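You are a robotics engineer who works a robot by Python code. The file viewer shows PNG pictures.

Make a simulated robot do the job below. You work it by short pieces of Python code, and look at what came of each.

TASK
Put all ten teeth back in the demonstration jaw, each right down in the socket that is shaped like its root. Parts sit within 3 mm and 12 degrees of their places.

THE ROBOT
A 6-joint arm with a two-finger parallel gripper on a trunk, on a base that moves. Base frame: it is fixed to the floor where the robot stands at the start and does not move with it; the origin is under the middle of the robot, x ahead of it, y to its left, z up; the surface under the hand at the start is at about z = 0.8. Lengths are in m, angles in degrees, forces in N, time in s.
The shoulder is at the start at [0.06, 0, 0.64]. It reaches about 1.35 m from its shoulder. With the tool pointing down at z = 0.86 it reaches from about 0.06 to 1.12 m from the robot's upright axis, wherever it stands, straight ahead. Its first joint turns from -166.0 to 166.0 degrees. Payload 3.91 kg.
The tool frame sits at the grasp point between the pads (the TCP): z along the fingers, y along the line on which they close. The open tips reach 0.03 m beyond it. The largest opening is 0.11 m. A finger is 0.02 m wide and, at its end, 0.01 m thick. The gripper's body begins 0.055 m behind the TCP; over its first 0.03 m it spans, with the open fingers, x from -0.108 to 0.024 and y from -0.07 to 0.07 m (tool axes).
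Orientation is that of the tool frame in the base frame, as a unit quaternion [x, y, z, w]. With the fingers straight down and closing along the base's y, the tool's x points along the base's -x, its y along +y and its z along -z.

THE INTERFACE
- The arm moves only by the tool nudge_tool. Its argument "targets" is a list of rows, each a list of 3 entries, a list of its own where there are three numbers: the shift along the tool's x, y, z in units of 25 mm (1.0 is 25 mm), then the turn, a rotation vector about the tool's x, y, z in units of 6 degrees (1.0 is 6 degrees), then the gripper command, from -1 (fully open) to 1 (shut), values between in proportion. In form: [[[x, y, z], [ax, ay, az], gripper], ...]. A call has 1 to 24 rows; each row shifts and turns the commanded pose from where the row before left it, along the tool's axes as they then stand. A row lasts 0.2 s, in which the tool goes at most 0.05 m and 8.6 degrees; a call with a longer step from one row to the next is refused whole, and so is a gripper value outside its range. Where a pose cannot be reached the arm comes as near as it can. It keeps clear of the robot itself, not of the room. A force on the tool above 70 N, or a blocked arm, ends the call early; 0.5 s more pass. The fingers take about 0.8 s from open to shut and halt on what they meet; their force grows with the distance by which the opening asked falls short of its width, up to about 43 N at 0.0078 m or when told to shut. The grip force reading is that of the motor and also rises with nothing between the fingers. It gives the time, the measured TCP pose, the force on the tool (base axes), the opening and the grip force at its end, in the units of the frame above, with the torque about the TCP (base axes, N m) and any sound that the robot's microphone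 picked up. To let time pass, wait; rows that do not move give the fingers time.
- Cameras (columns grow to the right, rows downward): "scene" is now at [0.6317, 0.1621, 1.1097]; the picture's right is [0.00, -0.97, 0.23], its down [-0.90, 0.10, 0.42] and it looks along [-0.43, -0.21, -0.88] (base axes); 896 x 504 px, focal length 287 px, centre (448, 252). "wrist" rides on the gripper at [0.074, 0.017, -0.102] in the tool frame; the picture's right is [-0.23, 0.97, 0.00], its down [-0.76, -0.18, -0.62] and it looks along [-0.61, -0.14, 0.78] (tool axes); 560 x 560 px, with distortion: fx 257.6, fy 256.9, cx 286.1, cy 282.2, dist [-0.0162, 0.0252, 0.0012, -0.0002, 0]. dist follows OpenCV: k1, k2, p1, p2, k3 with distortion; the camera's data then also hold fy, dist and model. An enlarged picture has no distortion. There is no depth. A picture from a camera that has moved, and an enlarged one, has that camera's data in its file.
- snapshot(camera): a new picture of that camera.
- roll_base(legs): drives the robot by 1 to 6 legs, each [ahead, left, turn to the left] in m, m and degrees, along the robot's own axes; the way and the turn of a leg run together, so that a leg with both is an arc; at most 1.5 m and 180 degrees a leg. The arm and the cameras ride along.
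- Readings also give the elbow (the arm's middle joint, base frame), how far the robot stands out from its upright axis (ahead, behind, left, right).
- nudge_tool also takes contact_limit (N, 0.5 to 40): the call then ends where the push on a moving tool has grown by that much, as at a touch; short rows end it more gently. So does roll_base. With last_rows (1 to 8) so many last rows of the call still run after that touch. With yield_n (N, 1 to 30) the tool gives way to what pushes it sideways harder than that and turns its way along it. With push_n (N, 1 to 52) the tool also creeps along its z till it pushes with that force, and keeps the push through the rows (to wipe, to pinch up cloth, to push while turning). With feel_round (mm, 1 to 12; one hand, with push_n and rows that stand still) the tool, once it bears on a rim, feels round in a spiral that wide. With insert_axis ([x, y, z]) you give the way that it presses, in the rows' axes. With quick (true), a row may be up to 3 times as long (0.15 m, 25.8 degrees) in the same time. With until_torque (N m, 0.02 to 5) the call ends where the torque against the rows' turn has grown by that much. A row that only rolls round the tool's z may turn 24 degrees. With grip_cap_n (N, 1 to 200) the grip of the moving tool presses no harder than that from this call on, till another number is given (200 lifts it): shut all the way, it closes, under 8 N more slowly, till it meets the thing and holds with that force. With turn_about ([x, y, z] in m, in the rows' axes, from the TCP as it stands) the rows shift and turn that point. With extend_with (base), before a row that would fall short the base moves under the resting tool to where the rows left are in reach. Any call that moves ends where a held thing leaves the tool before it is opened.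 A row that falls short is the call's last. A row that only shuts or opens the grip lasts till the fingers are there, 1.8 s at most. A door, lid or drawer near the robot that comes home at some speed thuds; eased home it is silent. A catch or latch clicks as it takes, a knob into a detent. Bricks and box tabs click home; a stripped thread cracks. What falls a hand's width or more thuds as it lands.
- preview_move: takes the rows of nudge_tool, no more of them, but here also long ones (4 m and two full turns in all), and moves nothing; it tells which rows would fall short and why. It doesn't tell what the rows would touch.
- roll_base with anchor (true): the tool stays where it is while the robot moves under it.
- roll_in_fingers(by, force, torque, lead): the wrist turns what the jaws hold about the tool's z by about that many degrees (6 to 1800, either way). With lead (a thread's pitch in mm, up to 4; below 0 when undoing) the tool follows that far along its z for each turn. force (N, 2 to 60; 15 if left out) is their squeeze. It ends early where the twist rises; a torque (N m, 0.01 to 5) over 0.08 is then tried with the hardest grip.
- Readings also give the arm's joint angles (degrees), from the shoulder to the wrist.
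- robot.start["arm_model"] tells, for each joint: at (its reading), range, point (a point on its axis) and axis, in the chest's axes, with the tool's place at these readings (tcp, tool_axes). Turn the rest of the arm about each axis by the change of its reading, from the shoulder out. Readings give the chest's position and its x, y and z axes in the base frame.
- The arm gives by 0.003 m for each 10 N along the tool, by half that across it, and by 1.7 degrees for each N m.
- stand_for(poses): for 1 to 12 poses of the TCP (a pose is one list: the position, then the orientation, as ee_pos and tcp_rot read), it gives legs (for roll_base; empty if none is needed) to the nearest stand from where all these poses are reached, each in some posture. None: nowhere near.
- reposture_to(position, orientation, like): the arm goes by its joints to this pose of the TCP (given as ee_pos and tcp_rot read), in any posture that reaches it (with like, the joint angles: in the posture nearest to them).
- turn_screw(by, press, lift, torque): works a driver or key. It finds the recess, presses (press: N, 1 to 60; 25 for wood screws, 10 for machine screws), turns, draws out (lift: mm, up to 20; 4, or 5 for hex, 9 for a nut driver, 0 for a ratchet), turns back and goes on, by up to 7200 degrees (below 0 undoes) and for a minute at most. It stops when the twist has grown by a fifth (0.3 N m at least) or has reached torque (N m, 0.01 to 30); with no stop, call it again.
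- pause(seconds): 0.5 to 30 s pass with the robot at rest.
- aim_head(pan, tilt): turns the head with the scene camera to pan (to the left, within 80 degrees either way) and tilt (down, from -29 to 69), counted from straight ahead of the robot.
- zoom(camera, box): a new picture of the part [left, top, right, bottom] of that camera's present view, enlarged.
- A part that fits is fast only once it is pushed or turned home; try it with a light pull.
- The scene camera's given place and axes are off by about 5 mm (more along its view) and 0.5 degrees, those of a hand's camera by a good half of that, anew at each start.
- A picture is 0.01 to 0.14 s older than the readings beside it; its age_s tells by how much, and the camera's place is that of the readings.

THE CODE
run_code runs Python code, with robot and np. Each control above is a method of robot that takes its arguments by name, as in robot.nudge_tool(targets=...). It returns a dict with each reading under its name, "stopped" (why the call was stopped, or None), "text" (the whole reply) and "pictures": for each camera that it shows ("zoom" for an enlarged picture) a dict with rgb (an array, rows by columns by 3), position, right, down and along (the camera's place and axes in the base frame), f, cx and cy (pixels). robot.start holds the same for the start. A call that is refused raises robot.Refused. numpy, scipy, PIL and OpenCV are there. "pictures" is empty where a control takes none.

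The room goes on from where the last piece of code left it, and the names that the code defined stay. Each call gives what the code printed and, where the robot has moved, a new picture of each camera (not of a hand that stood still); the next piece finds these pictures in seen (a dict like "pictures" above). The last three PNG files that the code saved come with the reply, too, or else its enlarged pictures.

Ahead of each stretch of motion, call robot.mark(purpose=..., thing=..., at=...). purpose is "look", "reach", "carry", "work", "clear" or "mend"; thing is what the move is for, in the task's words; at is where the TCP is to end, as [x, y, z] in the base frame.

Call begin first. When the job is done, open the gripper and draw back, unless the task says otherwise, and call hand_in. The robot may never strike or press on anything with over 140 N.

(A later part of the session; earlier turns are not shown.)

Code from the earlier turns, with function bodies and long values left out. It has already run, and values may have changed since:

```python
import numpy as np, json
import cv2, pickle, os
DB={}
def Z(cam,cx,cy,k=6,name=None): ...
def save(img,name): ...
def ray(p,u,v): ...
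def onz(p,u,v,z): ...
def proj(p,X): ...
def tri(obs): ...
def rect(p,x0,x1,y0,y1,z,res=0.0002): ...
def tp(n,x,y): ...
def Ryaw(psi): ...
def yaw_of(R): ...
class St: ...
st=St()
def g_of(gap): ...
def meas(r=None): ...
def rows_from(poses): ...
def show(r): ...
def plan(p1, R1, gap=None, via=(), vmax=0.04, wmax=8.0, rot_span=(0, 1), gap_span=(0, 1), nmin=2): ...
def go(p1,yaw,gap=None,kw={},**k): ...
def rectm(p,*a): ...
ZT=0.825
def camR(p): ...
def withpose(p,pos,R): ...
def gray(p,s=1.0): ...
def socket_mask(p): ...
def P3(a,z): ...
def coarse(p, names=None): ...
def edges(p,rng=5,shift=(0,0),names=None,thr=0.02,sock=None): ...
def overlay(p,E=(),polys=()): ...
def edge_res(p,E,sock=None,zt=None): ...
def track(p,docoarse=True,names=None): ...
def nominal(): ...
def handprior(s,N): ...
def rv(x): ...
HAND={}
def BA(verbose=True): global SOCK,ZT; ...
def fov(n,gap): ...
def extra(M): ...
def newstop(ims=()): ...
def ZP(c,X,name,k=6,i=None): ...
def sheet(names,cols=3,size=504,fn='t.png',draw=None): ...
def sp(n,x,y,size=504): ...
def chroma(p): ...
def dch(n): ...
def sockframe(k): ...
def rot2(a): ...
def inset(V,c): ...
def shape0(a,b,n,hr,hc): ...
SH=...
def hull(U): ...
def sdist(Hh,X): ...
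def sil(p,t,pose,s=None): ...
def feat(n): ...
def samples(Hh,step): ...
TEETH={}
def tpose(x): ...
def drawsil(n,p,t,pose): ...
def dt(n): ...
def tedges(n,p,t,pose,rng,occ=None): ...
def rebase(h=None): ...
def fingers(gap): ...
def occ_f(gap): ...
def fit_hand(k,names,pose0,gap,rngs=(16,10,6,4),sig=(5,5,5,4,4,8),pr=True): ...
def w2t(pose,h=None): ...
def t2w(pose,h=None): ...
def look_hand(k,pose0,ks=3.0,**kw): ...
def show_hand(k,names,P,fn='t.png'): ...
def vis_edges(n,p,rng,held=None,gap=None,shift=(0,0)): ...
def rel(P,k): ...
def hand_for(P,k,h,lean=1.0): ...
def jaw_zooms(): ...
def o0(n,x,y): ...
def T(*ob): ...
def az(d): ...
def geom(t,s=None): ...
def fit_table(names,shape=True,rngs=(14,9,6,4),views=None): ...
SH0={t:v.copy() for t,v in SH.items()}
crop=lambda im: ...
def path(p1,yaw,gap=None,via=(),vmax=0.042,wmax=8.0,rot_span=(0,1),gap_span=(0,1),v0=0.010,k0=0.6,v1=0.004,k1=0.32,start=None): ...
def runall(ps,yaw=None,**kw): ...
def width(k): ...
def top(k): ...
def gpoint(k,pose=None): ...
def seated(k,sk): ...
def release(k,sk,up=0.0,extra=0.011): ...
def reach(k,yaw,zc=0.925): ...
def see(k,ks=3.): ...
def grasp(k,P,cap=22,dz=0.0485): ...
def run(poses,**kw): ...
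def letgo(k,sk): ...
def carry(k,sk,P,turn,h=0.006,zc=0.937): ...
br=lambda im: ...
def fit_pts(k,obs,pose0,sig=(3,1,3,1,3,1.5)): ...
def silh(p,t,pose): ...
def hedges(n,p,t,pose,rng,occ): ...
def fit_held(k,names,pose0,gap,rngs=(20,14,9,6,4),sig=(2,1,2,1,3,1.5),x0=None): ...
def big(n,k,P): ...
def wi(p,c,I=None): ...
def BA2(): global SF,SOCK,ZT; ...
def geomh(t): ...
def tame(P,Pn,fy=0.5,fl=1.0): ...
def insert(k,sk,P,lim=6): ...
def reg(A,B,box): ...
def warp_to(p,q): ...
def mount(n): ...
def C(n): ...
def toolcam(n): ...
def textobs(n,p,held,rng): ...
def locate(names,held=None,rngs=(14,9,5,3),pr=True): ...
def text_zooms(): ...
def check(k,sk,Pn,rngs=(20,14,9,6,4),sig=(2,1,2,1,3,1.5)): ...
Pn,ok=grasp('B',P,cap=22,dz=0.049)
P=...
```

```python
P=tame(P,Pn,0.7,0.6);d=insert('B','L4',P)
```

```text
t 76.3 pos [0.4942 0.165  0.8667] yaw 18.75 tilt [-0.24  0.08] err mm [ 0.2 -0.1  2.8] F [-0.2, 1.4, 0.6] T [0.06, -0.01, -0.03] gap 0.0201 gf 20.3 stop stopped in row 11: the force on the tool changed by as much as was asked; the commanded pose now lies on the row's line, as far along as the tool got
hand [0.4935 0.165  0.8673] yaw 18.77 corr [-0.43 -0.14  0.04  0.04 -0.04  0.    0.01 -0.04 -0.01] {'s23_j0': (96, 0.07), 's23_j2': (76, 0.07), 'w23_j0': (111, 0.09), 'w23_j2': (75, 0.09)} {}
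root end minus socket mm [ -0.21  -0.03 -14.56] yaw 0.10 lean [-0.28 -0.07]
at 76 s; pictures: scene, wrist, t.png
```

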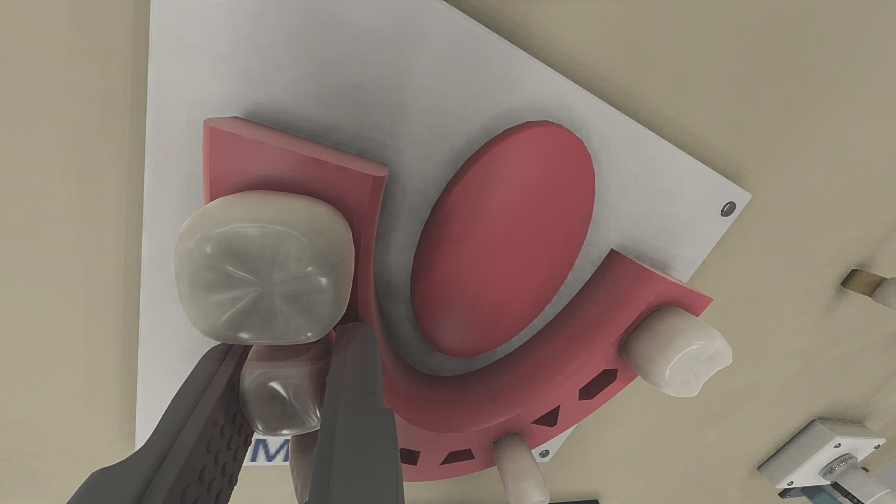

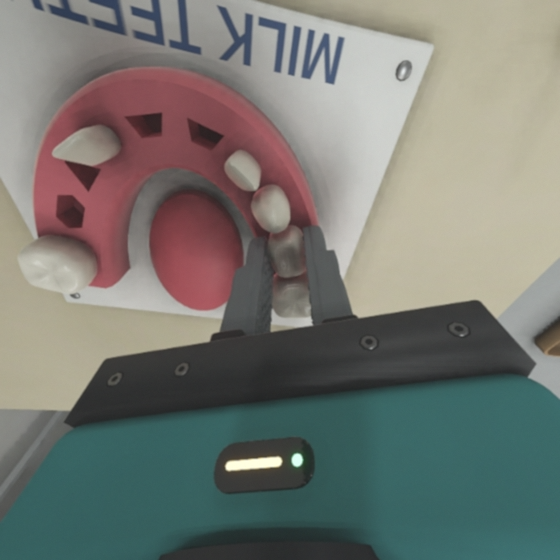

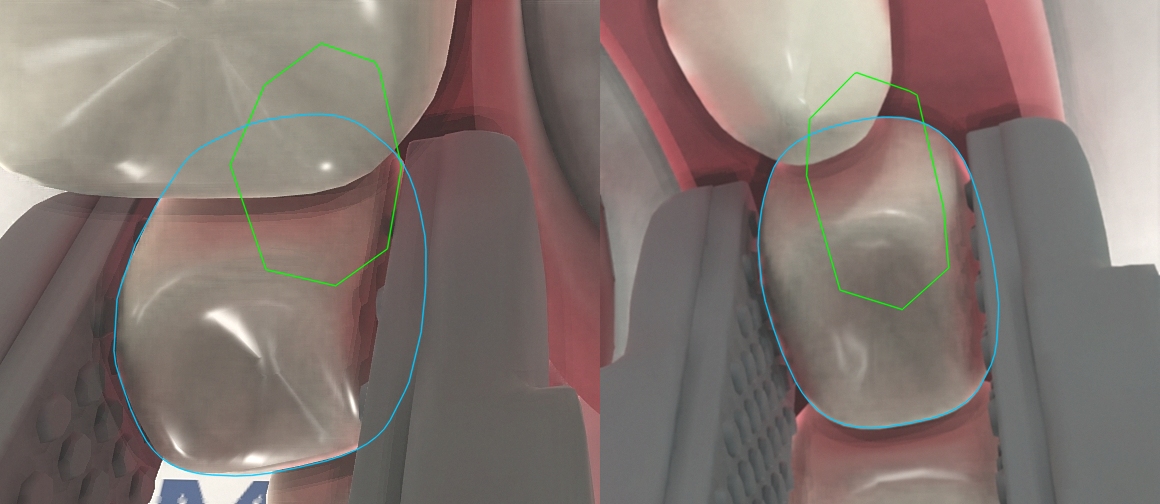

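```python
SH0[1]=SH[1].copy();fit_table(['A'],shape=False,rngs=(12,6,4))
BOX=(0.390,0.428,0.030,0.185);RES=0.0001
def rectp(n,z,p=None):
    p=p or C(n);x0,x1,y0,y1=BOX;xs=np.arange(x1,x0,-RES);ys=np.arange(y1,y0,-RES);X,Y=np.meshgrid(xs,ys,indexing='ij')
    W3=np.stack([X.ravel(),Y.ravel(),np.full(X.size,z)],1);uv=proj(p,W3).reshape(X.shape+(2,)).astype(np.float32)
    im=cv2.remap(DB[n]['rgb'],uv[...,0]-.5,uv[...,1]-.5,cv2.INTER_CUBIC);im[((W3-p['position'])@p['along']).reshape(X.shape)<0.02]=0;return im
TN=['s21_t0','s21_t1','w19_t0','w19_t1','w20_t0','w22_t0','w22_t1','w21_t1']
save(np.vstack([rectp(n,0.804)[::2,::2] for n in TN]),'a.png')
sheet(TEETH['A']['views'],draw=dt)
```

```text
A [ 0.3837  0.2906 15.3646  0.8   ] {'0': [-0.0, -0.0, -0.2], '14': [0.0, 0.0, 0.2], '19': [0.0, 0.0, 0.0]} cost 0.161 n 245
at 76 s; pictures: a.png, t.png
```

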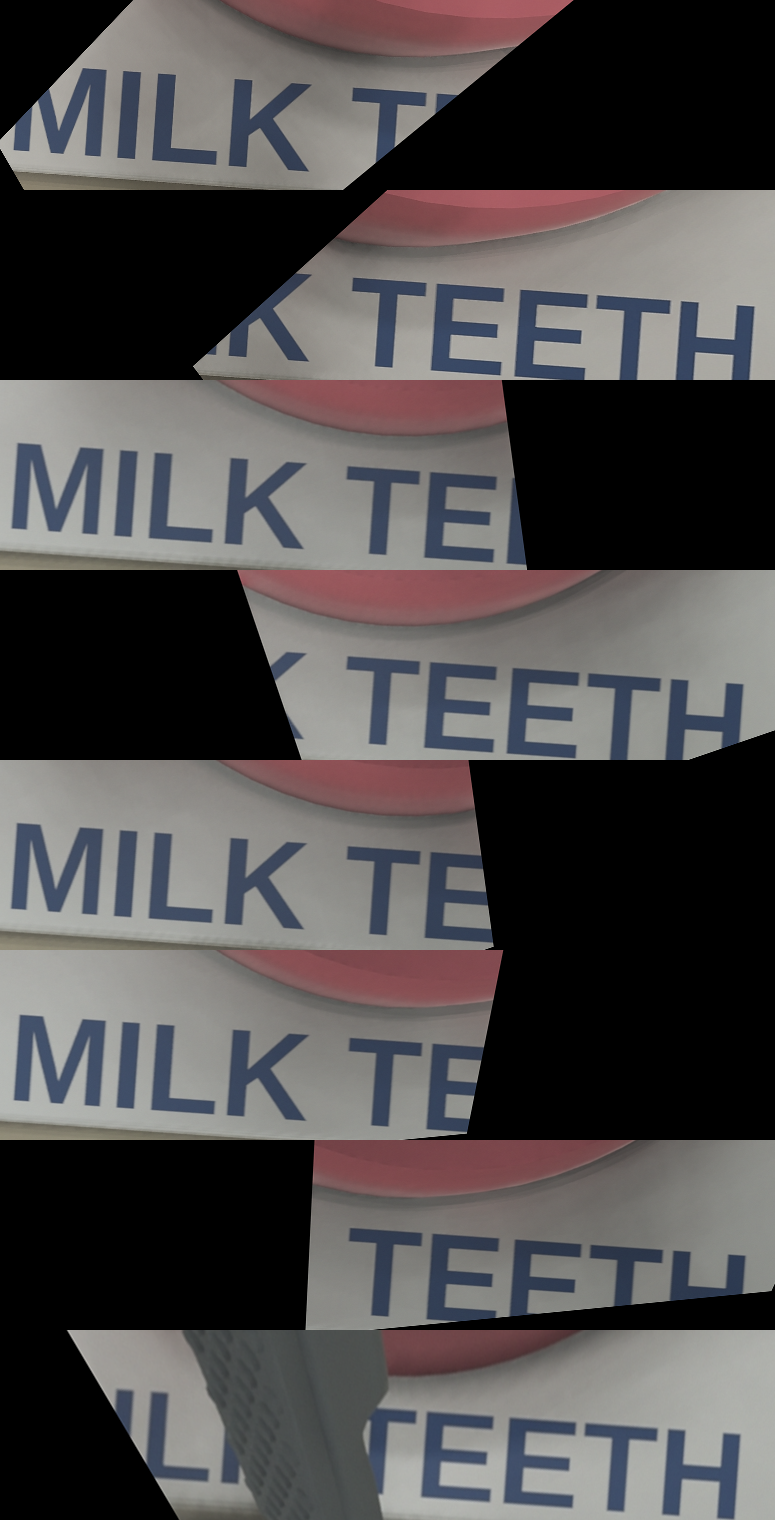

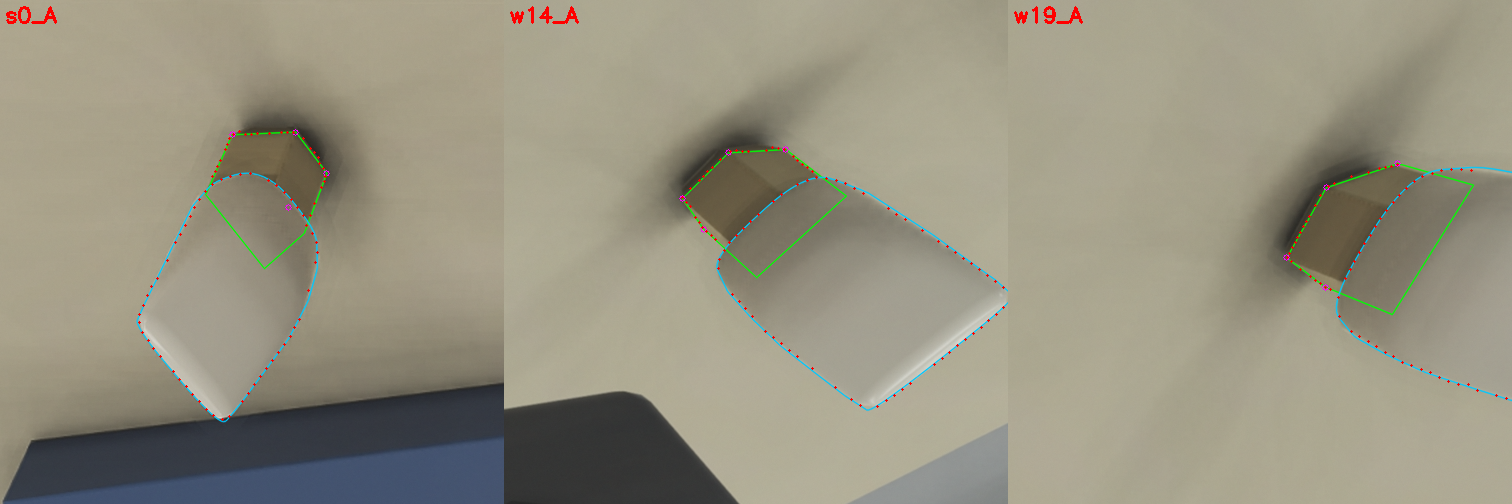

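```python
BOX=(0.384,0.422,0.028,0.190);RES=0.0001
def blue(im):
    f=im.astype(np.float32)+5;b=np.log(f[...,2]/f[...,0]);b=np.clip(b,0,.45);return cv2.GaussianBlur(b,(0,0),2)
def valid(im):
    f=im.astype(np.float32)+5;g=f.mean(2);isb=f[...,2]/f[...,0]>1.12;ok=((g>105)&(f[...,0]/f[...,1]<1.15))|isb
    bad=cv2.morphologyEx((~ok).astype(np.uint8),cv2.MORPH_OPEN,np.ones((9,9)));return bad==0
CEN=[(r,c) for r in range(70,330,55) for c in range(80,1560,70)]
def match(Tb,Tv,im,rng=14,hw=45):
    b,v=blue(im),valid(im);out=[]
    for r,c in CEN:
        if r-hw-rng<0 or r+hw+rng>=b.shape[0] or c-hw-rng<0 or c+hw+rng>=b.shape[1]:continue
        t=Tb[r-hw:r+hw+1,c-hw:c+hw+1]
        if Tv[r-hw:r+hw+1,c-hw:c+hw+1].mean()<.99 or v[r-hw-5:r+hw+6,c-hw-5:c+hw+6].mean()<.99:continue
        gy,gx=np.gradient(t);ev=np.linalg.eigvalsh([[(gx*gx).sum(),(gx*gy).sum()],[(gx*gy).sum(),(gy*gy).sum()]])
        if ev[0]<0.8:continue
        m=cv2.matchTemplate(b[r-hw-rng:r+hw+rng+1,c-hw-rng:c+hw+rng+1],t,cv2.TM_CCOEFF_NORMED);i,j=np.unravel_index(m.argmax(),m.shape)
        if m[i,j]<.9 or min(i,j)==0 or max(i,j)==2*rng:continue
        pk=lambda a,b_,c_:.5*(a-c_)/(a-2*b_+c_)
        out.append((r,c,i-rng+pk(*m[i-1:i+2,j]),j-rng+pk(*m[i,j-1:j+2])))
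    return np.array(out).reshape(-1,4)
def template(z,names):
    S=0;Wt=0
    for n in names:
        im=rectp(n,z);v=cv2.erode(valid(im).astype(np.uint8),np.ones((15,15))).astype(np.float32);S=S+blue(im)*v;Wt=Wt+v
    return (S/np.maximum(Wt,1e-6)).astype(np.float32),Wt>0
for z in (0.8015,0.8025,0.8035):
    Tb,Tv=template(z,['w19_t0','w19_t1'])
    print(z,{n:(len(m),m[:,2:].mean(0).round(1).tolist()) for n in ['s21_t0','s21_t1','w20_t0','w22_t0','w22_t1','w21_t1'] for m in [match(Tb,Tv,rectp(n,z),25)] if len(m)})
```

```text
0.8015 {'s21_t0': (6, [6.7, 17.1]), 's21_t1': (8, [7.0, 22.0]), 'w20_t0': (11, [0.2, 1.2]), 'w22_t0': (10, [6.2, 8.6]), 'w22_t1': (16, [6.0, 8.6])}
0.8025 {'s21_t0': (5, [5.6, 13.4]), 's21_t1': (13, [6.2, 20.3]), 'w20_t0': (10, [0.2, 0.9]), 'w22_t0': (9, [5.1, 6.9]), 'w22_t1': (16, [4.9, 7.0])}
0.8035 {'s21_t0': (4, [4.6, 10.2]), 's21_t1': (18, [4.9, 18.1]), 'w20_t0': (9, [0.2, 0.7]), 'w22_t0': (8, [4.0, 5.3]), 'w22_t1': (15, [3.7, 5.3]), 'w21_t1': (15, [-23.8, -7.2])}
at 76 s; pictures: none, as the robot has not moved
```

```python
for z in (0.8062,0.8066,0.8070):
    Tb,Tv=template(z,['w19_t0','w19_t1'])
    print(z,{n:(len(m),m[:,2:].mean(0).round(1).tolist()) for n in ['s21_t0','s21_t1','w20_t0','w22_t0','w22_t1','w21_t1'] for m in [match(Tb,Tv,rectp(n,z),15)] if len(m)})
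ZPL=0.8067;Tb,Tv=template(ZPL,['w19_t0','w19_t1','w20_t0','w22_t0','w22_t1','s21_t0','s21_t1'])
def textobs(n,p,held,rng):
    m=match(Tb,Tv,rectp(n,ZPL,p),int(min(20,rng*2+2)));out=[]
    for r,c,dr,dc in m:
        X=np.array([BOX[1]-r*RES,BOX[3]-c*RES,ZPL]);out.append((X,proj(p,X-[dr*RES,dc*RES,0])[0]))
    return out
save((np.clip(Tb/.45,0,1)*255).astype(np.uint8)[::2,::2],'a.png')
```

```text
0.8062 {'s21_t0': (6, [0.8, 3.7]), 's21_t1': (17, [1.3, 5.3]), 'w20_t0': (9, [0.2, 0.2]), 'w22_t0': (10, [0.8, 1.0]), 'w22_t1': (13, [0.7, 1.0]), 'w21_t1': (15, [-5.9, -1.8])}
0.8066 {'s21_t0': (7, [0.3, 2.8]), 's21_t1': (17, [0.8, 3.5]), 'w20_t0': (10, [0.2, 0.1]), 'w22_t0': (11, [0.4, 0.3]), 'w22_t1': (13, [0.2, 0.4]), 'w21_t1': (16, [-3.2, -1.0])}
0.807 {'s21_t0': (7, [-0.3, 1.8]), 's21_t1': (17, [0.3, 1.6]), 'w20_t0': (10, [0.2, 0.0]), 'w22_t0': (11, [-0.1, -0.3]), 'w22_t1': (13, [-0.3, -0.3]), 'w21_t1': (16, [-0.6, -0.2])}
at 76 s; pictures: a.png
```

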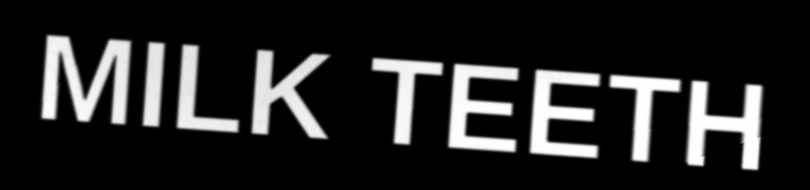

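```python
ZPL=0.8070;Tb,Tv=template(ZPL,['w19_t0','w19_t1','w20_t0','w22_t0','w22_t1','s21_t0','s21_t1'])
letgo('B','L4')
reach('A',15.4);P=see('A',3.5)
```

```text
t 77.0 pos [0.4941 0.165  0.8665] yaw 18.75 tilt [-0.34 -0.06] err mm [ 0.6 -0.  -0.8] F [0.3, 0.4, -0.5] T [-0.04, 0.0, -0.01] gap 0.0324 gf 0.1 stop None
11 rows
t 79.9 pos [0.3838 0.2905 0.8775] yaw 15.40 tilt [-0.02  0.11] err mm [ 0.1  0.  -0.3] F [0.4, 0.8, 0.5] T [0.03, 0.0, -0.01] gap 0.0266 gf 0.1 stop None
in hand: root end [ 0.56  0.76 77.51] grip pt [ 0.48  0.72 55.51] lean x,y deg [-0.21 -0.12] yaw in tool 179.36 sd [0.06 0.03 0.08 0.1  0.18 0.28] cost 0.102 [[27, 71], [14, 46]]
world [0.3833 0.2917 0.7998] yaw 16.11 map [ 0.3837  0.2906 15.3646  0.8   ]
at 80 s; pictures: scene, wrist, t.png
```

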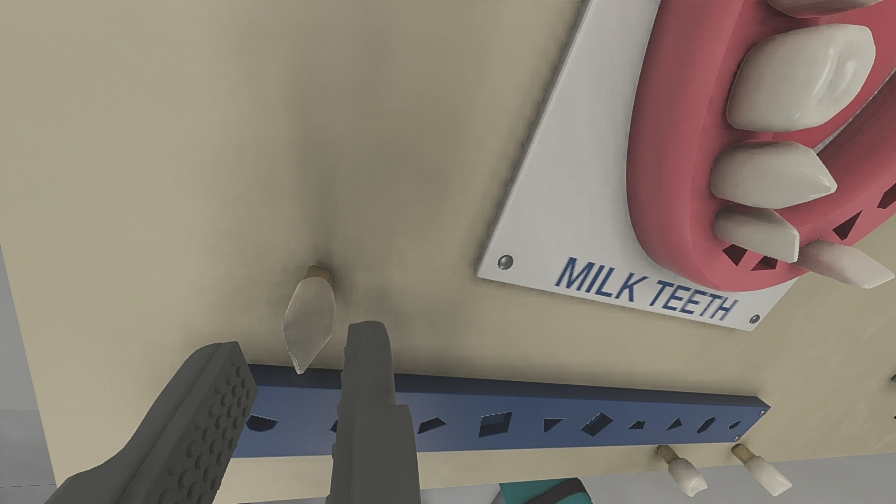

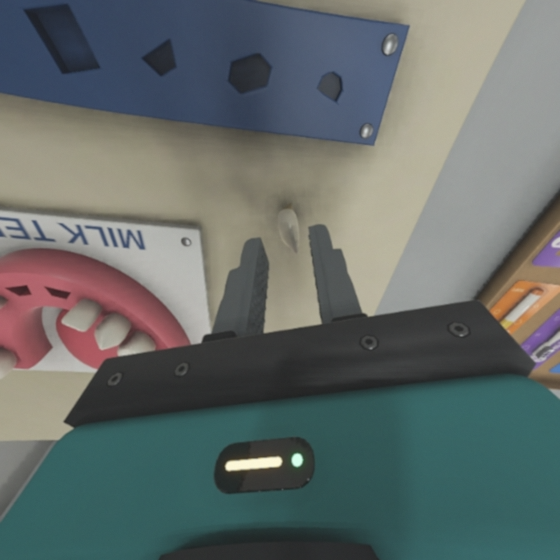

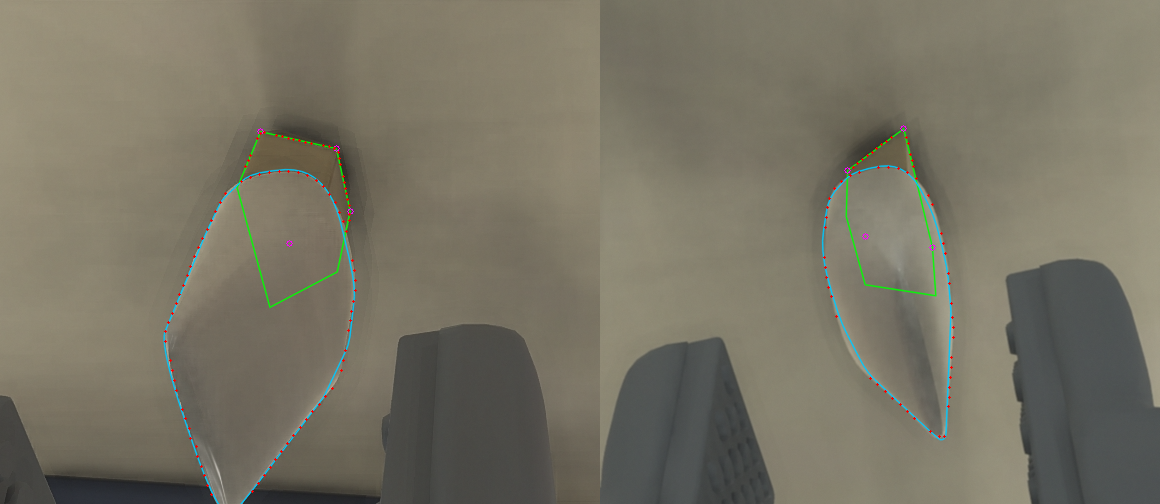

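```python
TEETH['A']['views']+=['s%d_Ah'%st.i,'w%d_Ah'%st.i];fit_table(['I','A'],rngs=(6,4,3));P=see('A',3.5)
Pn,ok=grasp('A',P,cap=20,dz=0.049)
if ok:
    carry('A','L1',Pn,55,h=0.011);P=check('A','L1',Pn)
```

```text
I [  0.2236  -0.154  145.9782   0.8   ] {'1': [-0.0, 0.8, -0.6], '2': [0.2, -0.4, -0.1], '3': [0.1, -0.7, 0.3], '7': [-0.3, 0.3, 0.4]} cost 0.077 n 857
A [ 0.3836  0.2909 15.8246  0.7999] {'0': [-0.1, -0.3, -0.2], '14': [0.1, -0.1, 0.0], '19': [0.2, -0.0, -0.2], '24': [-0.2, 0.4, 0.2]} cost 0.077 n 857
[ 0.53  1.48  1.   14.55 27.57  2.81 -0.6 ] [ 9.4 10.3 10.7 11.  11.  10.9 10.4] [5.6 6.6 6.4 5.8 3.8 2.2 0.9] [ 0.2  0.  -0.1  0.2  1.5  2.6  3.1]
in hand: root end [ 0.53  1.13 77.67] grip pt [ 0.45  1.06 55.67] lean x,y deg [-0.22 -0.19] yaw in tool 179.14 sd [0.05 0.03 0.08 0.1  0.18 0.29] cost 0.091 [[29, 68], [15, 56]]
world [0.3832 0.292  0.7996] yaw 16.32 map [ 0.3836  0.2909 15.8246  0.7999]
6 rows
t 82.2 pos [0.3837 0.2919 0.8505] yaw 16.10 tilt [-0.29 -0.39] err mm [ 0.4 -0.1  1.9] F [-0.6, 0.8, 1.1] T [0.0, -0.04, -0.02] gap 0.0115 gf 19.0 stop None
width 0.013127282261115803
turn 54.5 to yaw 70.8
14 rows
t 85.5 pos [0.4394 0.1189 0.8932] yaw 70.46 tilt [-0.07  0.09] err mm [-0.7 -0.9  0.4] F [-0.2, 0.6, 0.4] T [0.01, -0.02, 0.02] gap 0.0115 gf 18.5 stop None
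held: root end [ 0.27  0.1  48.62] grip pt [ 0.52  0.07 26.62] lean [ 0.65 -0.1 ] yaw -179.66 cost 0.116 [[37, 45], [24, 15], [61, 54]]
hand [0.4391 0.1189 0.8938] yaw 70.38 corr [ 0.43 -0.44  0.11 -0.17 -0.1  -0.01 -0.03 -0.17 -0.06] {'s25_j0': (74, 0.24), 's25_j1': (59, 0.25), 'w25_j0': (73, 0.16), 'w25_j1': (61, 0.23), 's25_Ah': (38, 0.19), 'w25_Ah': (26, 0.17), 's25_Ar': (16, 0.29), 's25_t0': (15, 0.14), 's25_t1': (39, 0.19), 'w25_t0': (37, 0.18), 'w25_t1': (41, 0.12)} {'s25_t0': (7, 0.7), 'w25_t0': (14, 0.19), 'w25_t1': (24, 0.13)}
held: root end [ 0.06  0.03 48.8 ] grip pt [ 0.35 -0.05 26.8 ] lean [ 0.75 -0.21] yaw 179.64 cost 0.112 [[37, 45], [22, 22], [58, 52]]
root end minus socket mm [-1.01 -1.06 12.24] yaw -0.05 lean [-0.04 -0.68]
at 86 s; pictures: scene, wrist, t.png
```

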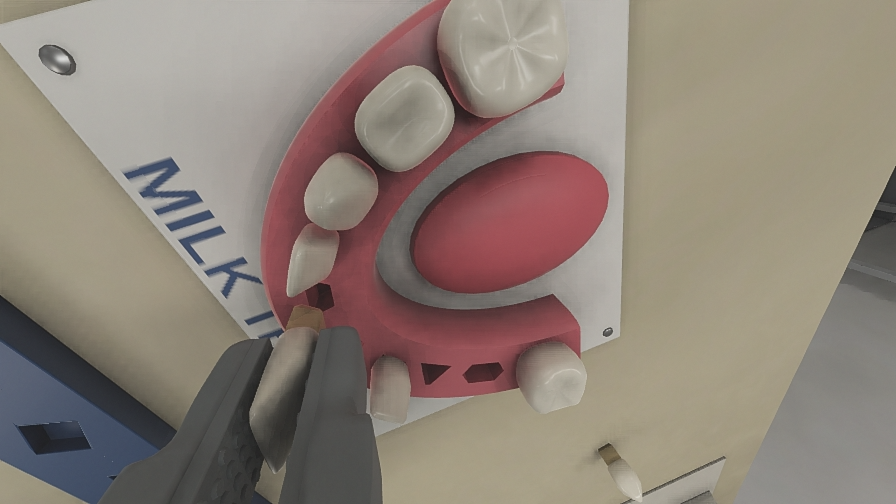

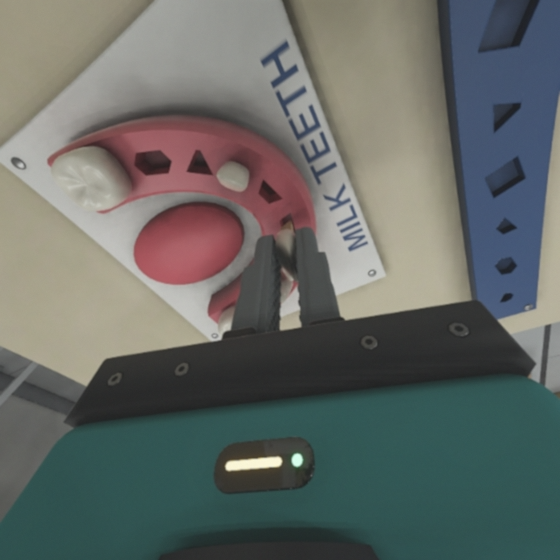

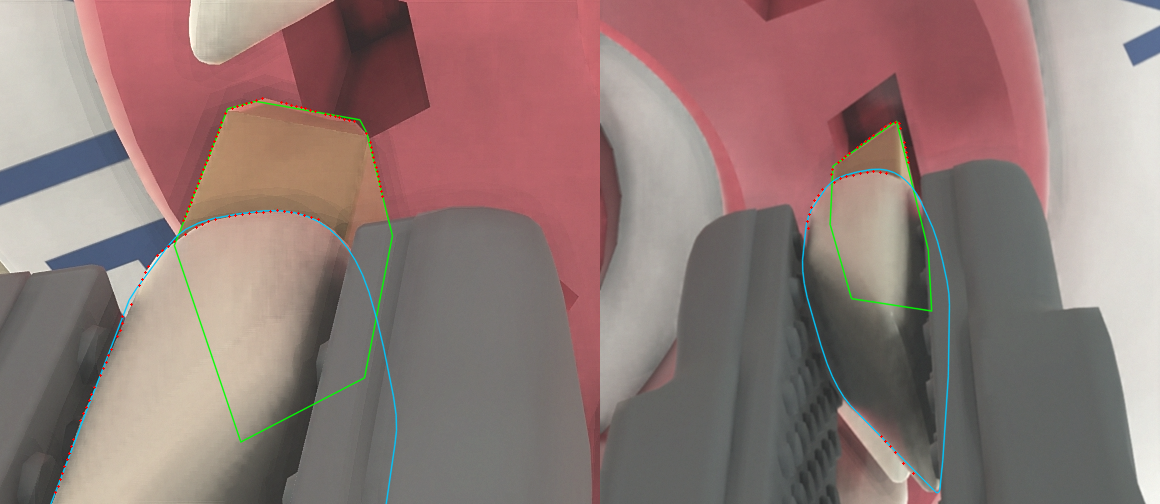

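```python
def insert(k,sk,P,lim=6):
    rebase();h0=t2w(P)[0][2]-ZT;q,Q=hand_for(P,sk,0.);up=np.array([0,0,1.])
    hs=([h0-0.003,(h0-0.003+0.0028)/2] if h0>0.0085 else [max(h0-0.002,0.004)])+[0.0028,0.001,-0.001,-0.0035,-0.0065,-0.0095,-0.012,-0.014,-0.016,-0.018]
    r=run([(q+up*h,Q,st.gap) for h in hs],contact_limit=lim)
    newstop();locate(jaw_zooms()+text_zooms(),(k,P));rel(P,sk);d=ZT-t2w(P)[0][2]
    c=t2w(P)[0]+[0,0,.02];a,b=ZP('s',c,k+'h',3),ZP('w',c,k+'h',6);save(np.hstack([big(a,k,P)[:,148:748],big(b,k,P)[28:532]]),'t.png');return d
P=tame(P,Pn,0.7,0.6);d=insert('A','L1',P)
```

```text
t 88.7 pos [0.4408 0.1217 0.867 ] yaw 70.78 tilt [-0.01 -0.57] err mm [0.8 1.5 3.4] F [0.1, 0.1, 0.2] T [0.0, -0.02, 0.0] gap 0.0115 gf 18.5 stop stopped in row 12: the force on the tool changed by as much as was asked; the commanded pose now lies on the row's line, as far along as the tool got
hand [0.4402 0.1208 0.867 ] yaw 70.88 corr [ 0.32 -0.31  0.06 -0.1  -0.1   0.08  0.01 -0.12 -0.04] {'s26_j0': (48, 0.19), 's26_j1': (60, 0.23), 'w26_j0': (40, 0.08), 'w26_j1': (63, 0.12), 's26_t1': (16, 0.13), 'w26_t0': (28, 0.03), 'w26_t1': (28, 0.11)} {'s26_t0': (6, 1.6), 'w26_t0': (12, 0.18), 'w26_t1': (19, 0.1)}
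root end minus socket mm [  0.23   0.35 -14.63] yaw 0.34 lean [-0.08  0.27]
at 89 s; pictures: scene, wrist, t.png
```

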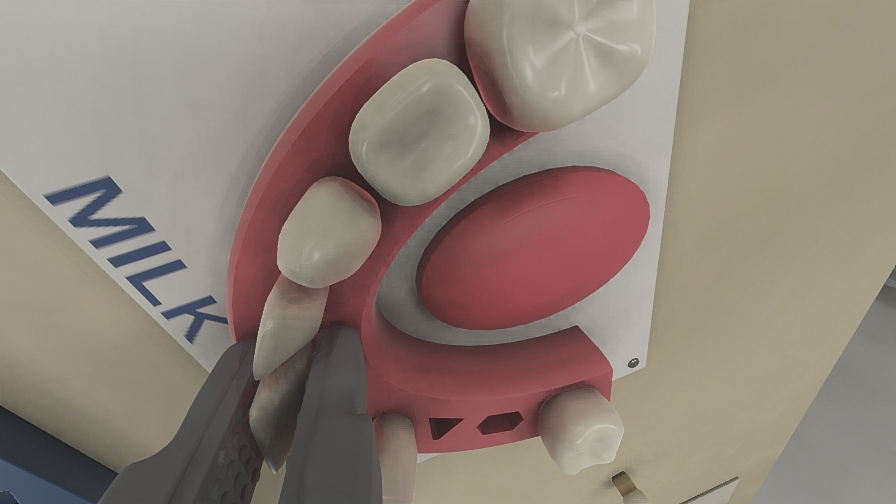

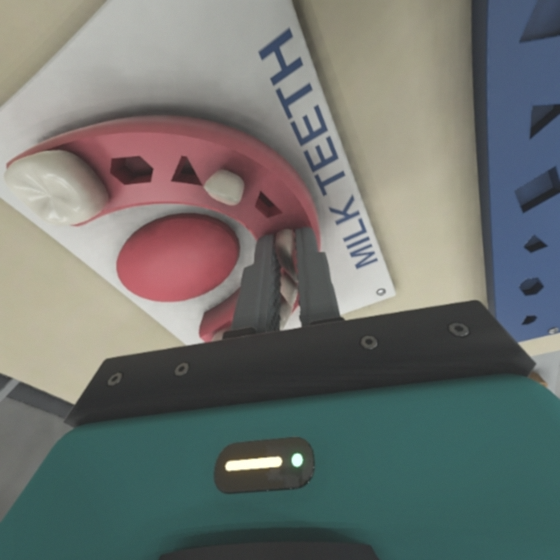

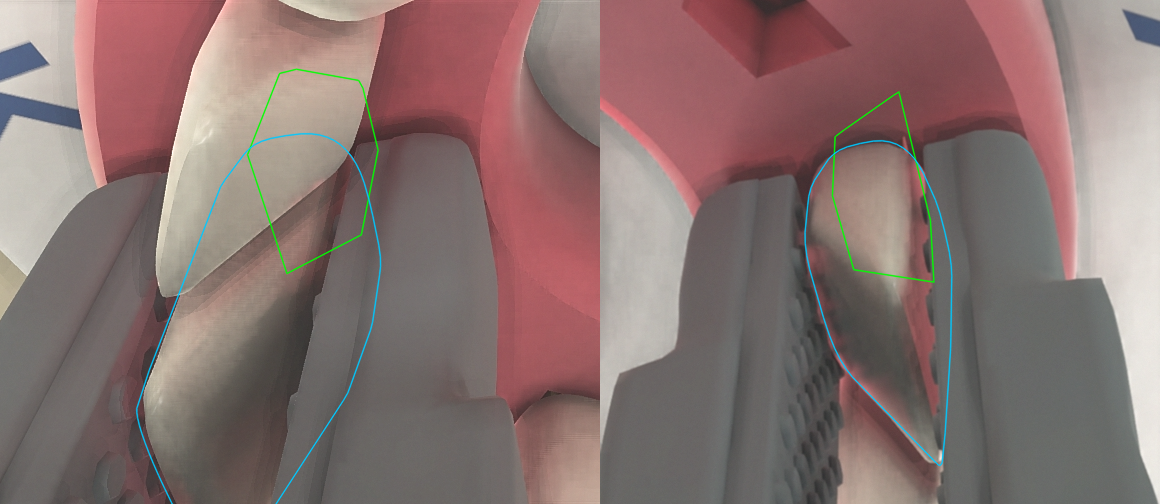

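```python
letgo('A','L1')
reach('J',49.4);P=see('J',3.);print(st.r['joint angles'],st.r['elbow'])
```

```text
t 89.3 pos [0.4408 0.1214 0.8672] yaw 70.78 tilt [ 0.05 -0.67] err mm [0.6 0.6 0.2] F [0.4, 0.8, 0.2] T [-0.02, 0.0, -0.03] gap 0.0232 gf 0.2 stop None
13 rows
t 93.1 pos [ 0.2347 -0.0283  0.8709] yaw 49.54 tilt [-0.04  0.36] err mm [ 0.6 -0.4 -0.3] F [0.4, -0.5, 0.7] T [-0.01, 0.02, -0.03] gap 0.0356 gf 0.1 stop None
in hand: root end [ 0.49 -0.52 71.5 ] grip pt [ 0.37 -0.41 49.5 ] lean x,y deg [-0.32  0.28] yaw in tool -179.28 sd [0.04 0.03 0.05 0.14 0.17 0.39] cost 0.033 [[23, 80], [20, 74]]
world [ 0.2345 -0.0288  0.7997] yaw 48.72 map [ 0.2341 -0.0279 49.4014  0.8   ]
[9.6, -43.0, 0.0, 140.8, 0.4, 82.4, -59.0] [-0.3048, 0.0648, 1.1081]
at 93 s; pictures: scene, wrist, t.png
```

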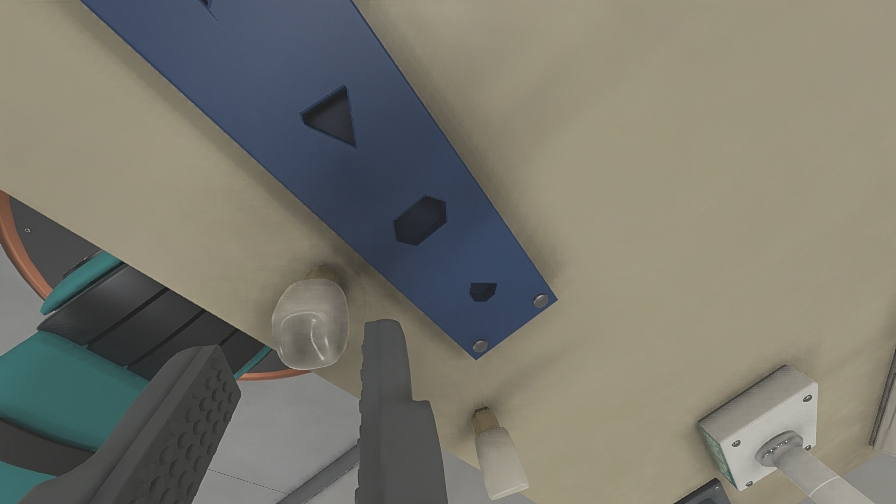

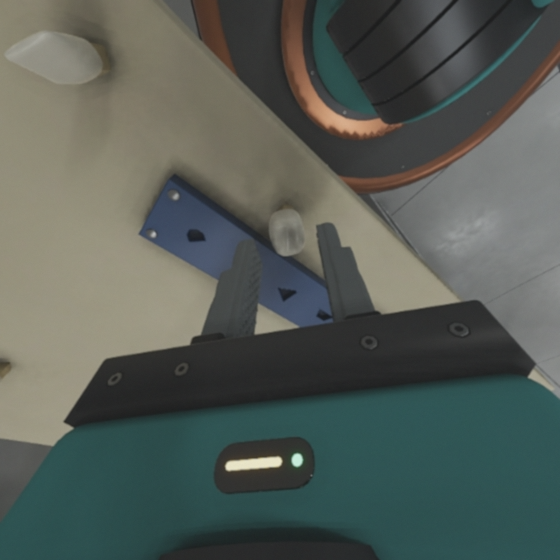

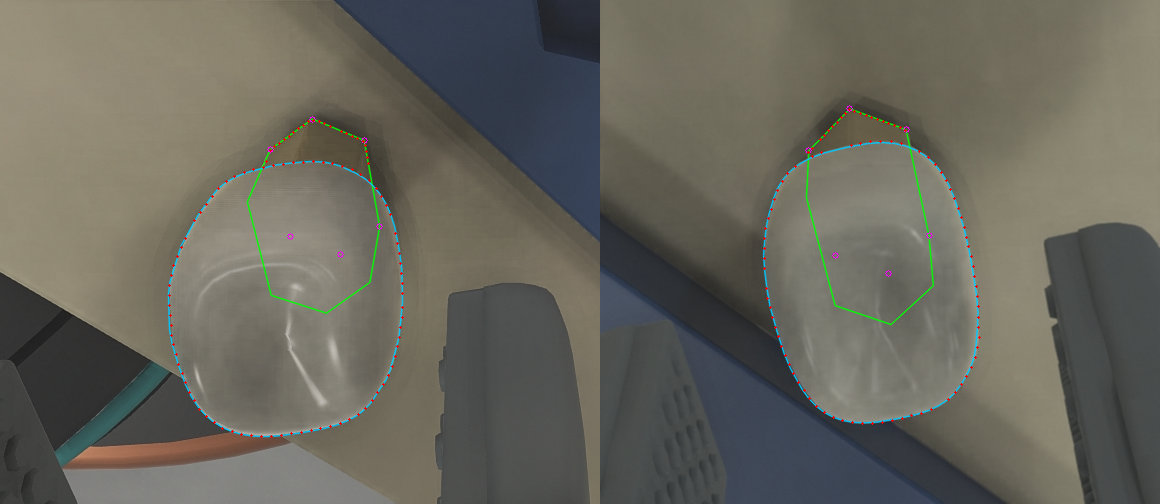

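```python
TEETH['I']['views']+=[ZP('s',[0.2236,-0.154,0.82],'I',4.5),ZP('w',[0.2236,-0.154,0.82],'I',4.5)]
Pn,ok=grasp('J',P,cap=22,dz=0.0492)
if ok:
    carry('J','R4',Pn,-75,h=0.010);P=check('J','R4',Pn)
```

```text
5 rows
t 95.1 pos [ 0.2351 -0.0281  0.8498] yaw 48.67 tilt [-0.02 -0.51] err mm [0.6 0.7 0.9] F [0.1, 0.0, 1.6] T [-0.01, 0.0, 0.01] gap 0.0202 gf 20.5 stop None
width 0.021877664138942925
turn -75.6 to yaw -26.8
16 rows
t 99.3 pos [0.4858 0.0433 0.8911] yaw -26.82 tilt [-0.05 -0.22] err mm [ 0.6  1.2 -0.9] F [-0.6, 0.4, -0.3] T [0.03, -0.01, 0.0] gap 0.0202 gf 20.6 stop None
held: root end [-0.42 -0.21 48.89] grip pt [-0.25 -0.17 26.9 ] lean [0.45 0.09] yaw 178.66 cost 0.107 [[41, 49], [27, 56]]
hand [0.485  0.0426 0.8925] yaw -26.80 corr [-0.28  0.45  0.48 -0.05 -0.02  0.02  0.04  0.02 -0.06] {'s28_j0': (18, 0.24), 's28_j1': (1, 1.15), 'w28_j0': (41, 0.1), 'w28_j1': (48, 0.12), 's28_Jh': (17, 0.13), 'w28_Jh': (20, 0.16), 's28_t0': (1, 1.15), 's28_t1': (4, 0.04), 'w28_t1': (40, 0.08)} {'s28_t0': (1, 0.37), 's28_t1': (5, 0.48), 'w28_t1': (19, 0.13)}
held: root end [-0.44 -0.35 48.87] grip pt [-0.23 -0.26 26.87] lean [0.55 0.24] yaw 179.01 cost 0.091 [[43, 55], [25, 53]]
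root end minus socket mm [ 0.01 -0.22 10.84] yaw 1.03 lean [-0.38  0.71]
at 99 s; pictures: scene, wrist, t.png
```

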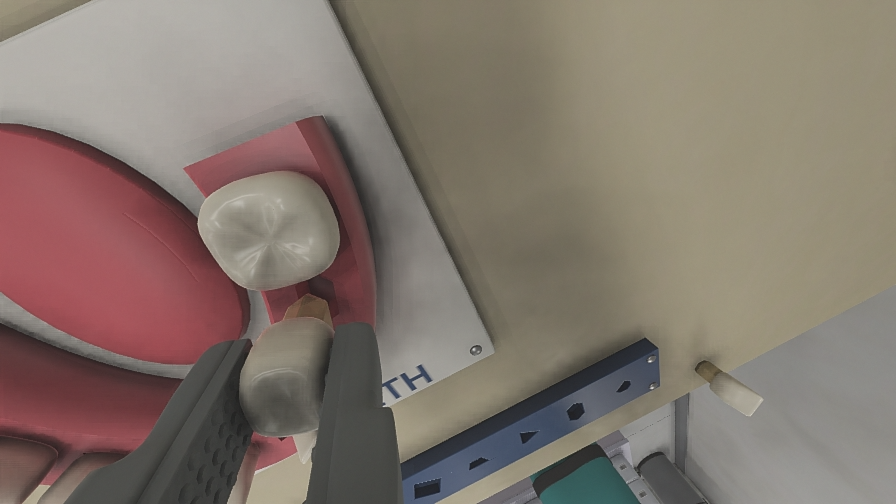

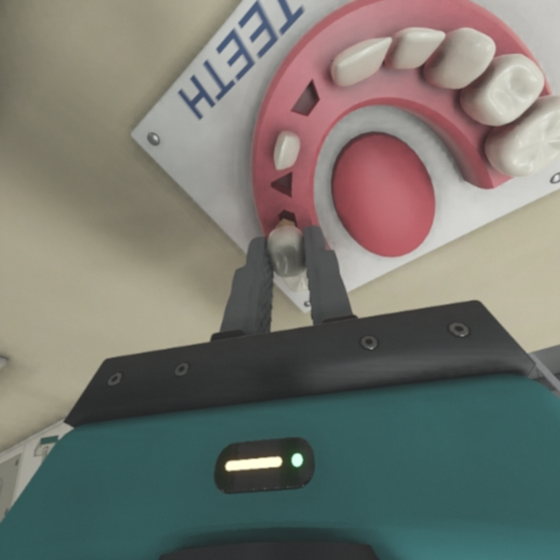

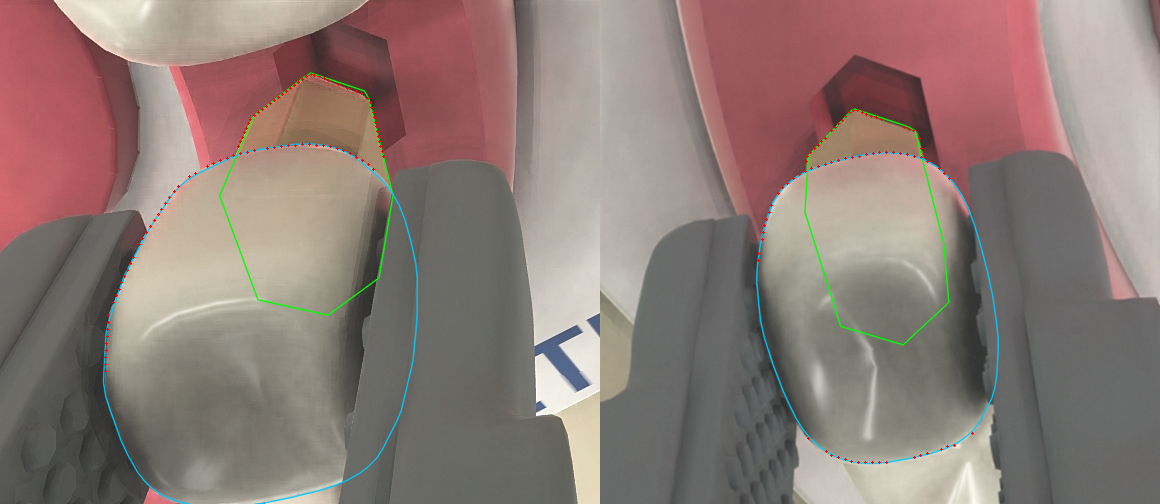

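```python
P=tame(P,Pn,0.6,0.6);d=insert('J','R4',P)
```

```text
t 102.3 pos [0.4866 0.0431 0.8668] yaw -27.29 tilt [-0.17  0.28] err mm [1.4 0.7 3.1] F [0.0, -0.4, 1.1] T [0.02, 0.01, 0.02] gap 0.0202 gf 20.4 stop stopped in row 12: the force on the tool changed by as much as was asked; the commanded pose now lies on the row's line, as far along as the tool got
hand [0.4858 0.0426 0.8669] yaw -27.31 corr [-0.28  0.09 -0.29 -0.02 -0.    0.06 -0.04  0.01 -0.07] {'s29_j0': (12, 0.08), 's29_j1': (7, 0.02), 'w29_j0': (23, 0.21), 'w29_j1': (38, 0.1), 's29_t0': (12, 0.07), 's29_t1': (12, 0.06), 'w29_t1': (28, 0.11)} {'s29_t1': (4, 0.53), 'w29_t1': (17, 0.1)}
root end minus socket mm [  0.63   0.18 -14.79] yaw 0.12 lean [-0.01 -0.01]
at 102 s; pictures: scene, wrist, t.png
```

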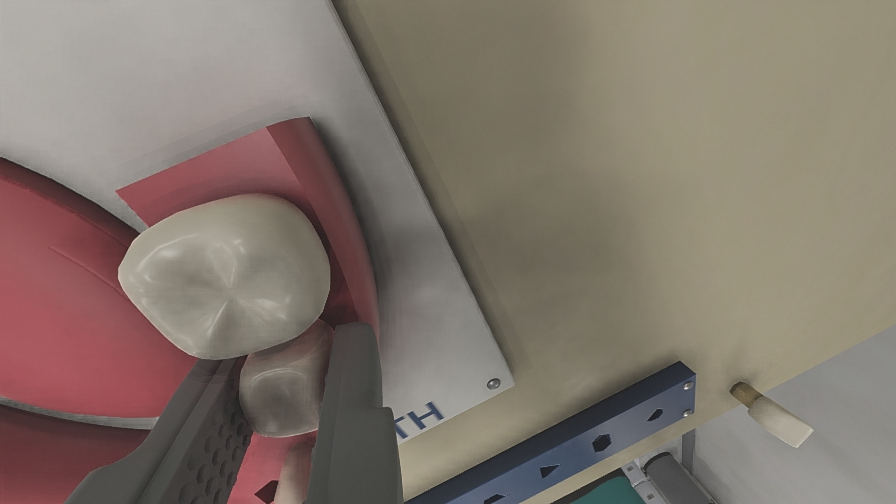

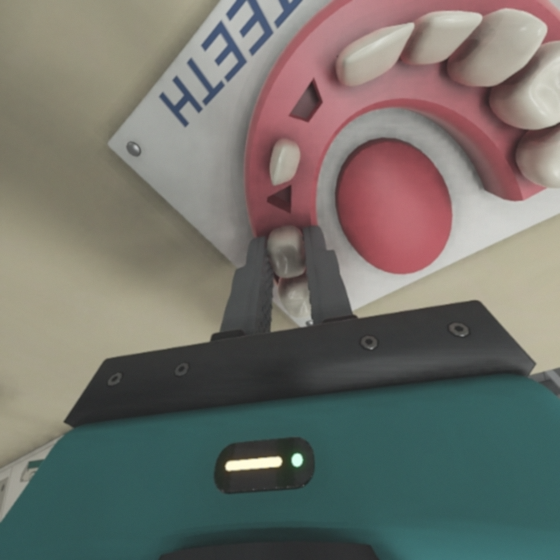

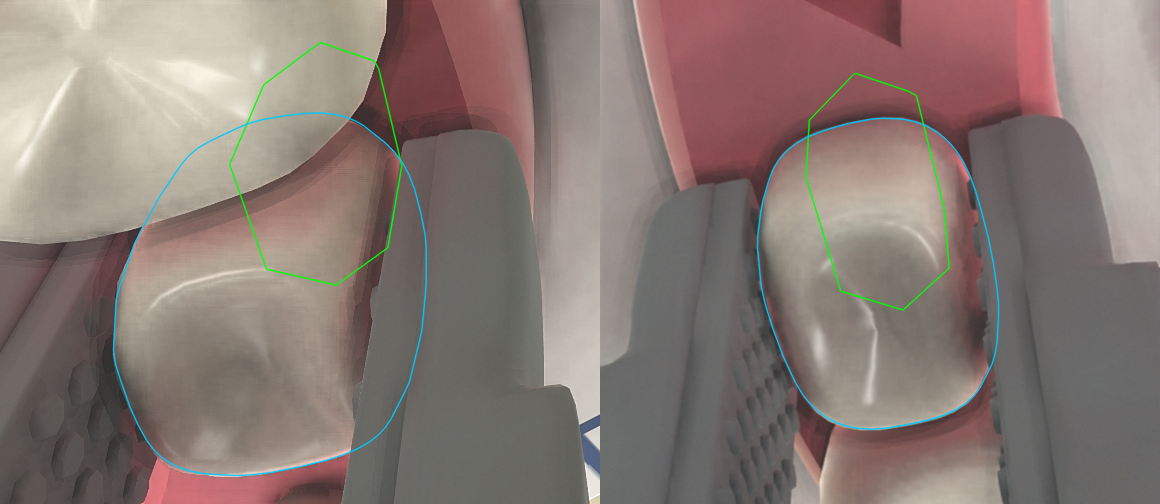

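```python
letgo('J','R4')
reach('F',8.2);P=see('F',3.5)
```

```text
t 103.1 pos [0.4868 0.0428 0.8668] yaw -27.41 tilt [-0.28  0.3 ] err mm [ 1.   0.2 -0.1] F [-0.3, -0.2, 0.4] T [0.0, 0.0, -0.04] gap 0.0321 gf 0.0 stop None
12 rows
t 106.0 pos [ 0.5635 -0.1811  0.8795] yaw 7.80 tilt [-0.11 -0.12] err mm [-1.2 -2.1 -0.1] F [-0.5, 0.0, 0.3] T [0.0, 0.02, -0.04] gap 0.0321 gf 0.1 stop None
in hand: root end [-1.95  0.75 80.13] grip pt [-1.94  0.7  58.13] lean x,y deg [ 0.02 -0.12] yaw in tool -0.71 sd [0.05 0.04 0.08 0.14 0.18 0.44] cost 0.089 [[27, 57], [15, 53]]
world [ 0.5651 -0.1799  0.7996] yaw -171.47 map [  0.5648  -0.1798 188.2292   0.8001]
at 106 s; pictures: scene, wrist, t.png
```

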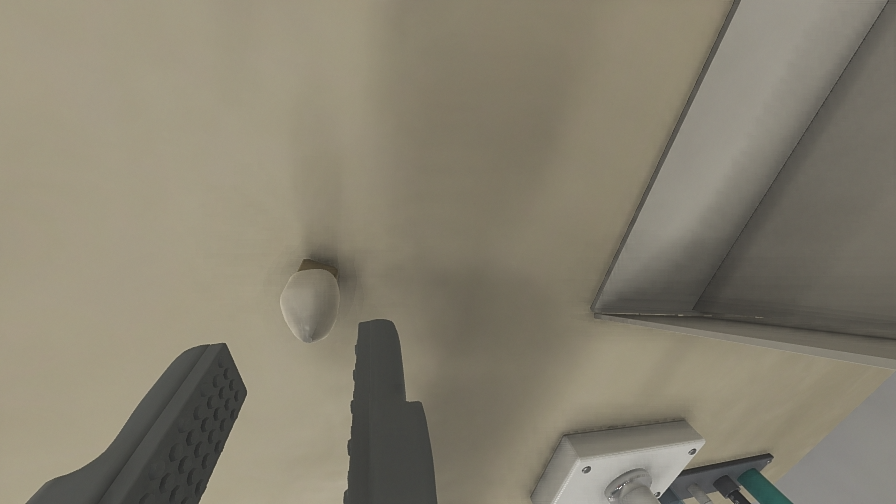

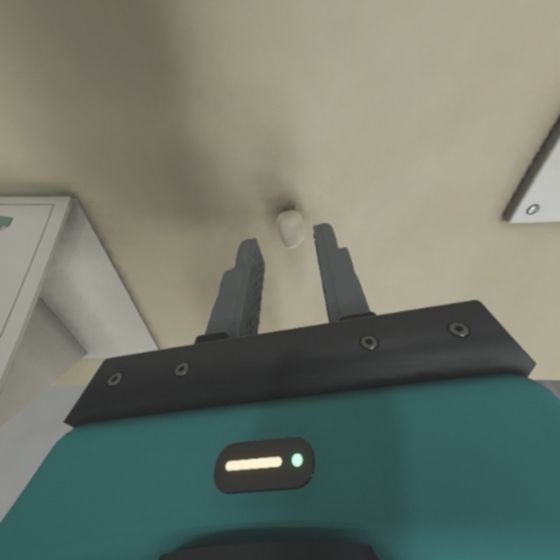

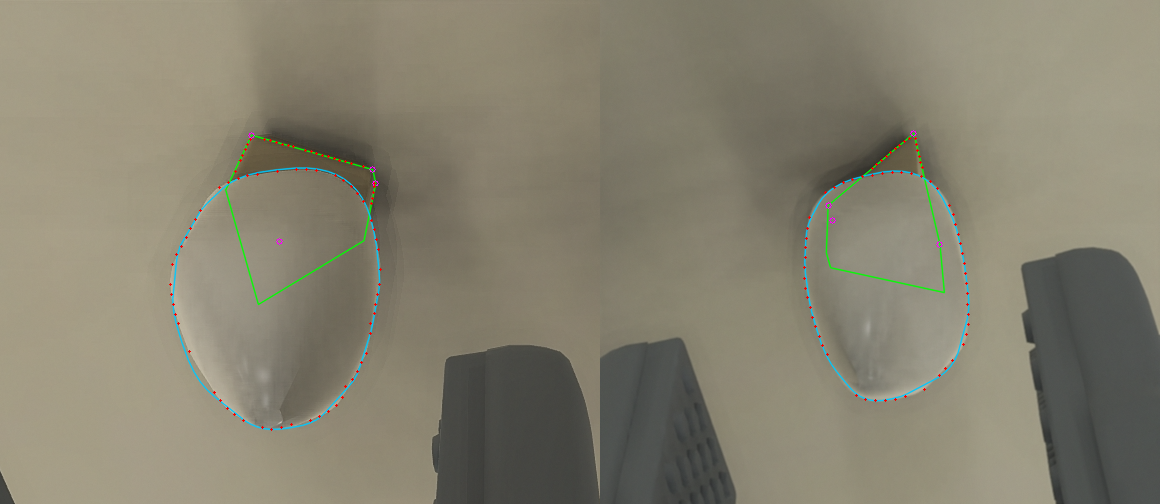

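```python
Pn,ok=grasp('F',P,cap=20,dz=0.049)
if ok:
    carry('F','R3',Pn,-49,h=0.012);P=check('F','R3',Pn)
```

```text
6 rows
t 108.6 pos [ 0.5654 -0.1779  0.8474] yaw 8.60 tilt [-0.03  0.46] err mm [ 0.4  1.2 -1.2] F [1.3, -0.2, -0.2] T [0.0, -0.02, 0.03] gap 0.0163 gf 17.1 stop None
width 0.0177240983590204
turn -49.0 to yaw -40.5
15 rows
t 111.9 pos [0.4622 0.0585 0.8946] yaw -40.50 tilt [0.04 0.11] err mm [-0.1  1.3  0.8] F [0.0, 0.0, 0.3] T [0.02, 0.01, -0.03] gap 0.0159 gf 20.5 stop None
held: root end [ 0.95 -0.86 49.09] grip pt [ 1.42 -0.45 27.1 ] lean [1.22 1.07] yaw -0.69 cost 0.095 [[38, 28], [19, 20], [59, 39]]
hand [0.462  0.0583 0.8953] yaw -40.37 corr [-0.24  0.01  0.01 -0.17 -0.11  0.06  0.07  0.08 -0.09] {'s31_j0': (9, 0.08), 's31_j1': (20, 0.22), 'w31_j0': (37, 0.17), 'w31_j1': (37, 0.15), 's31_Fh': (20, 0.26), 'w31_Fh': (16, 0.33), 's31_Fr': (19, 0.45), 's31_t1': (19, 0.21), 'w31_t0': (28, 0.07), 'w31_t1': (37, 0.09)} {'s31_t0': (7, 0.21), 's31_t1': (12, 0.24), 'w31_t0': (19, 0.12), 'w31_t1': (21, 0.08)}
held: root end [ 1.07 -0.97 49.01] grip pt [ 1.53 -0.66 27.01] lean [1.19 0.81] yaw 0.14 cost 0.078 [[41, 25], [23, 19], [63, 36]]
root end minus socket mm [-1.13  1.58 13.46] yaw -0.04 lean [-0.56  1.48]
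at 112 s; pictures: scene, wrist, t.png
```

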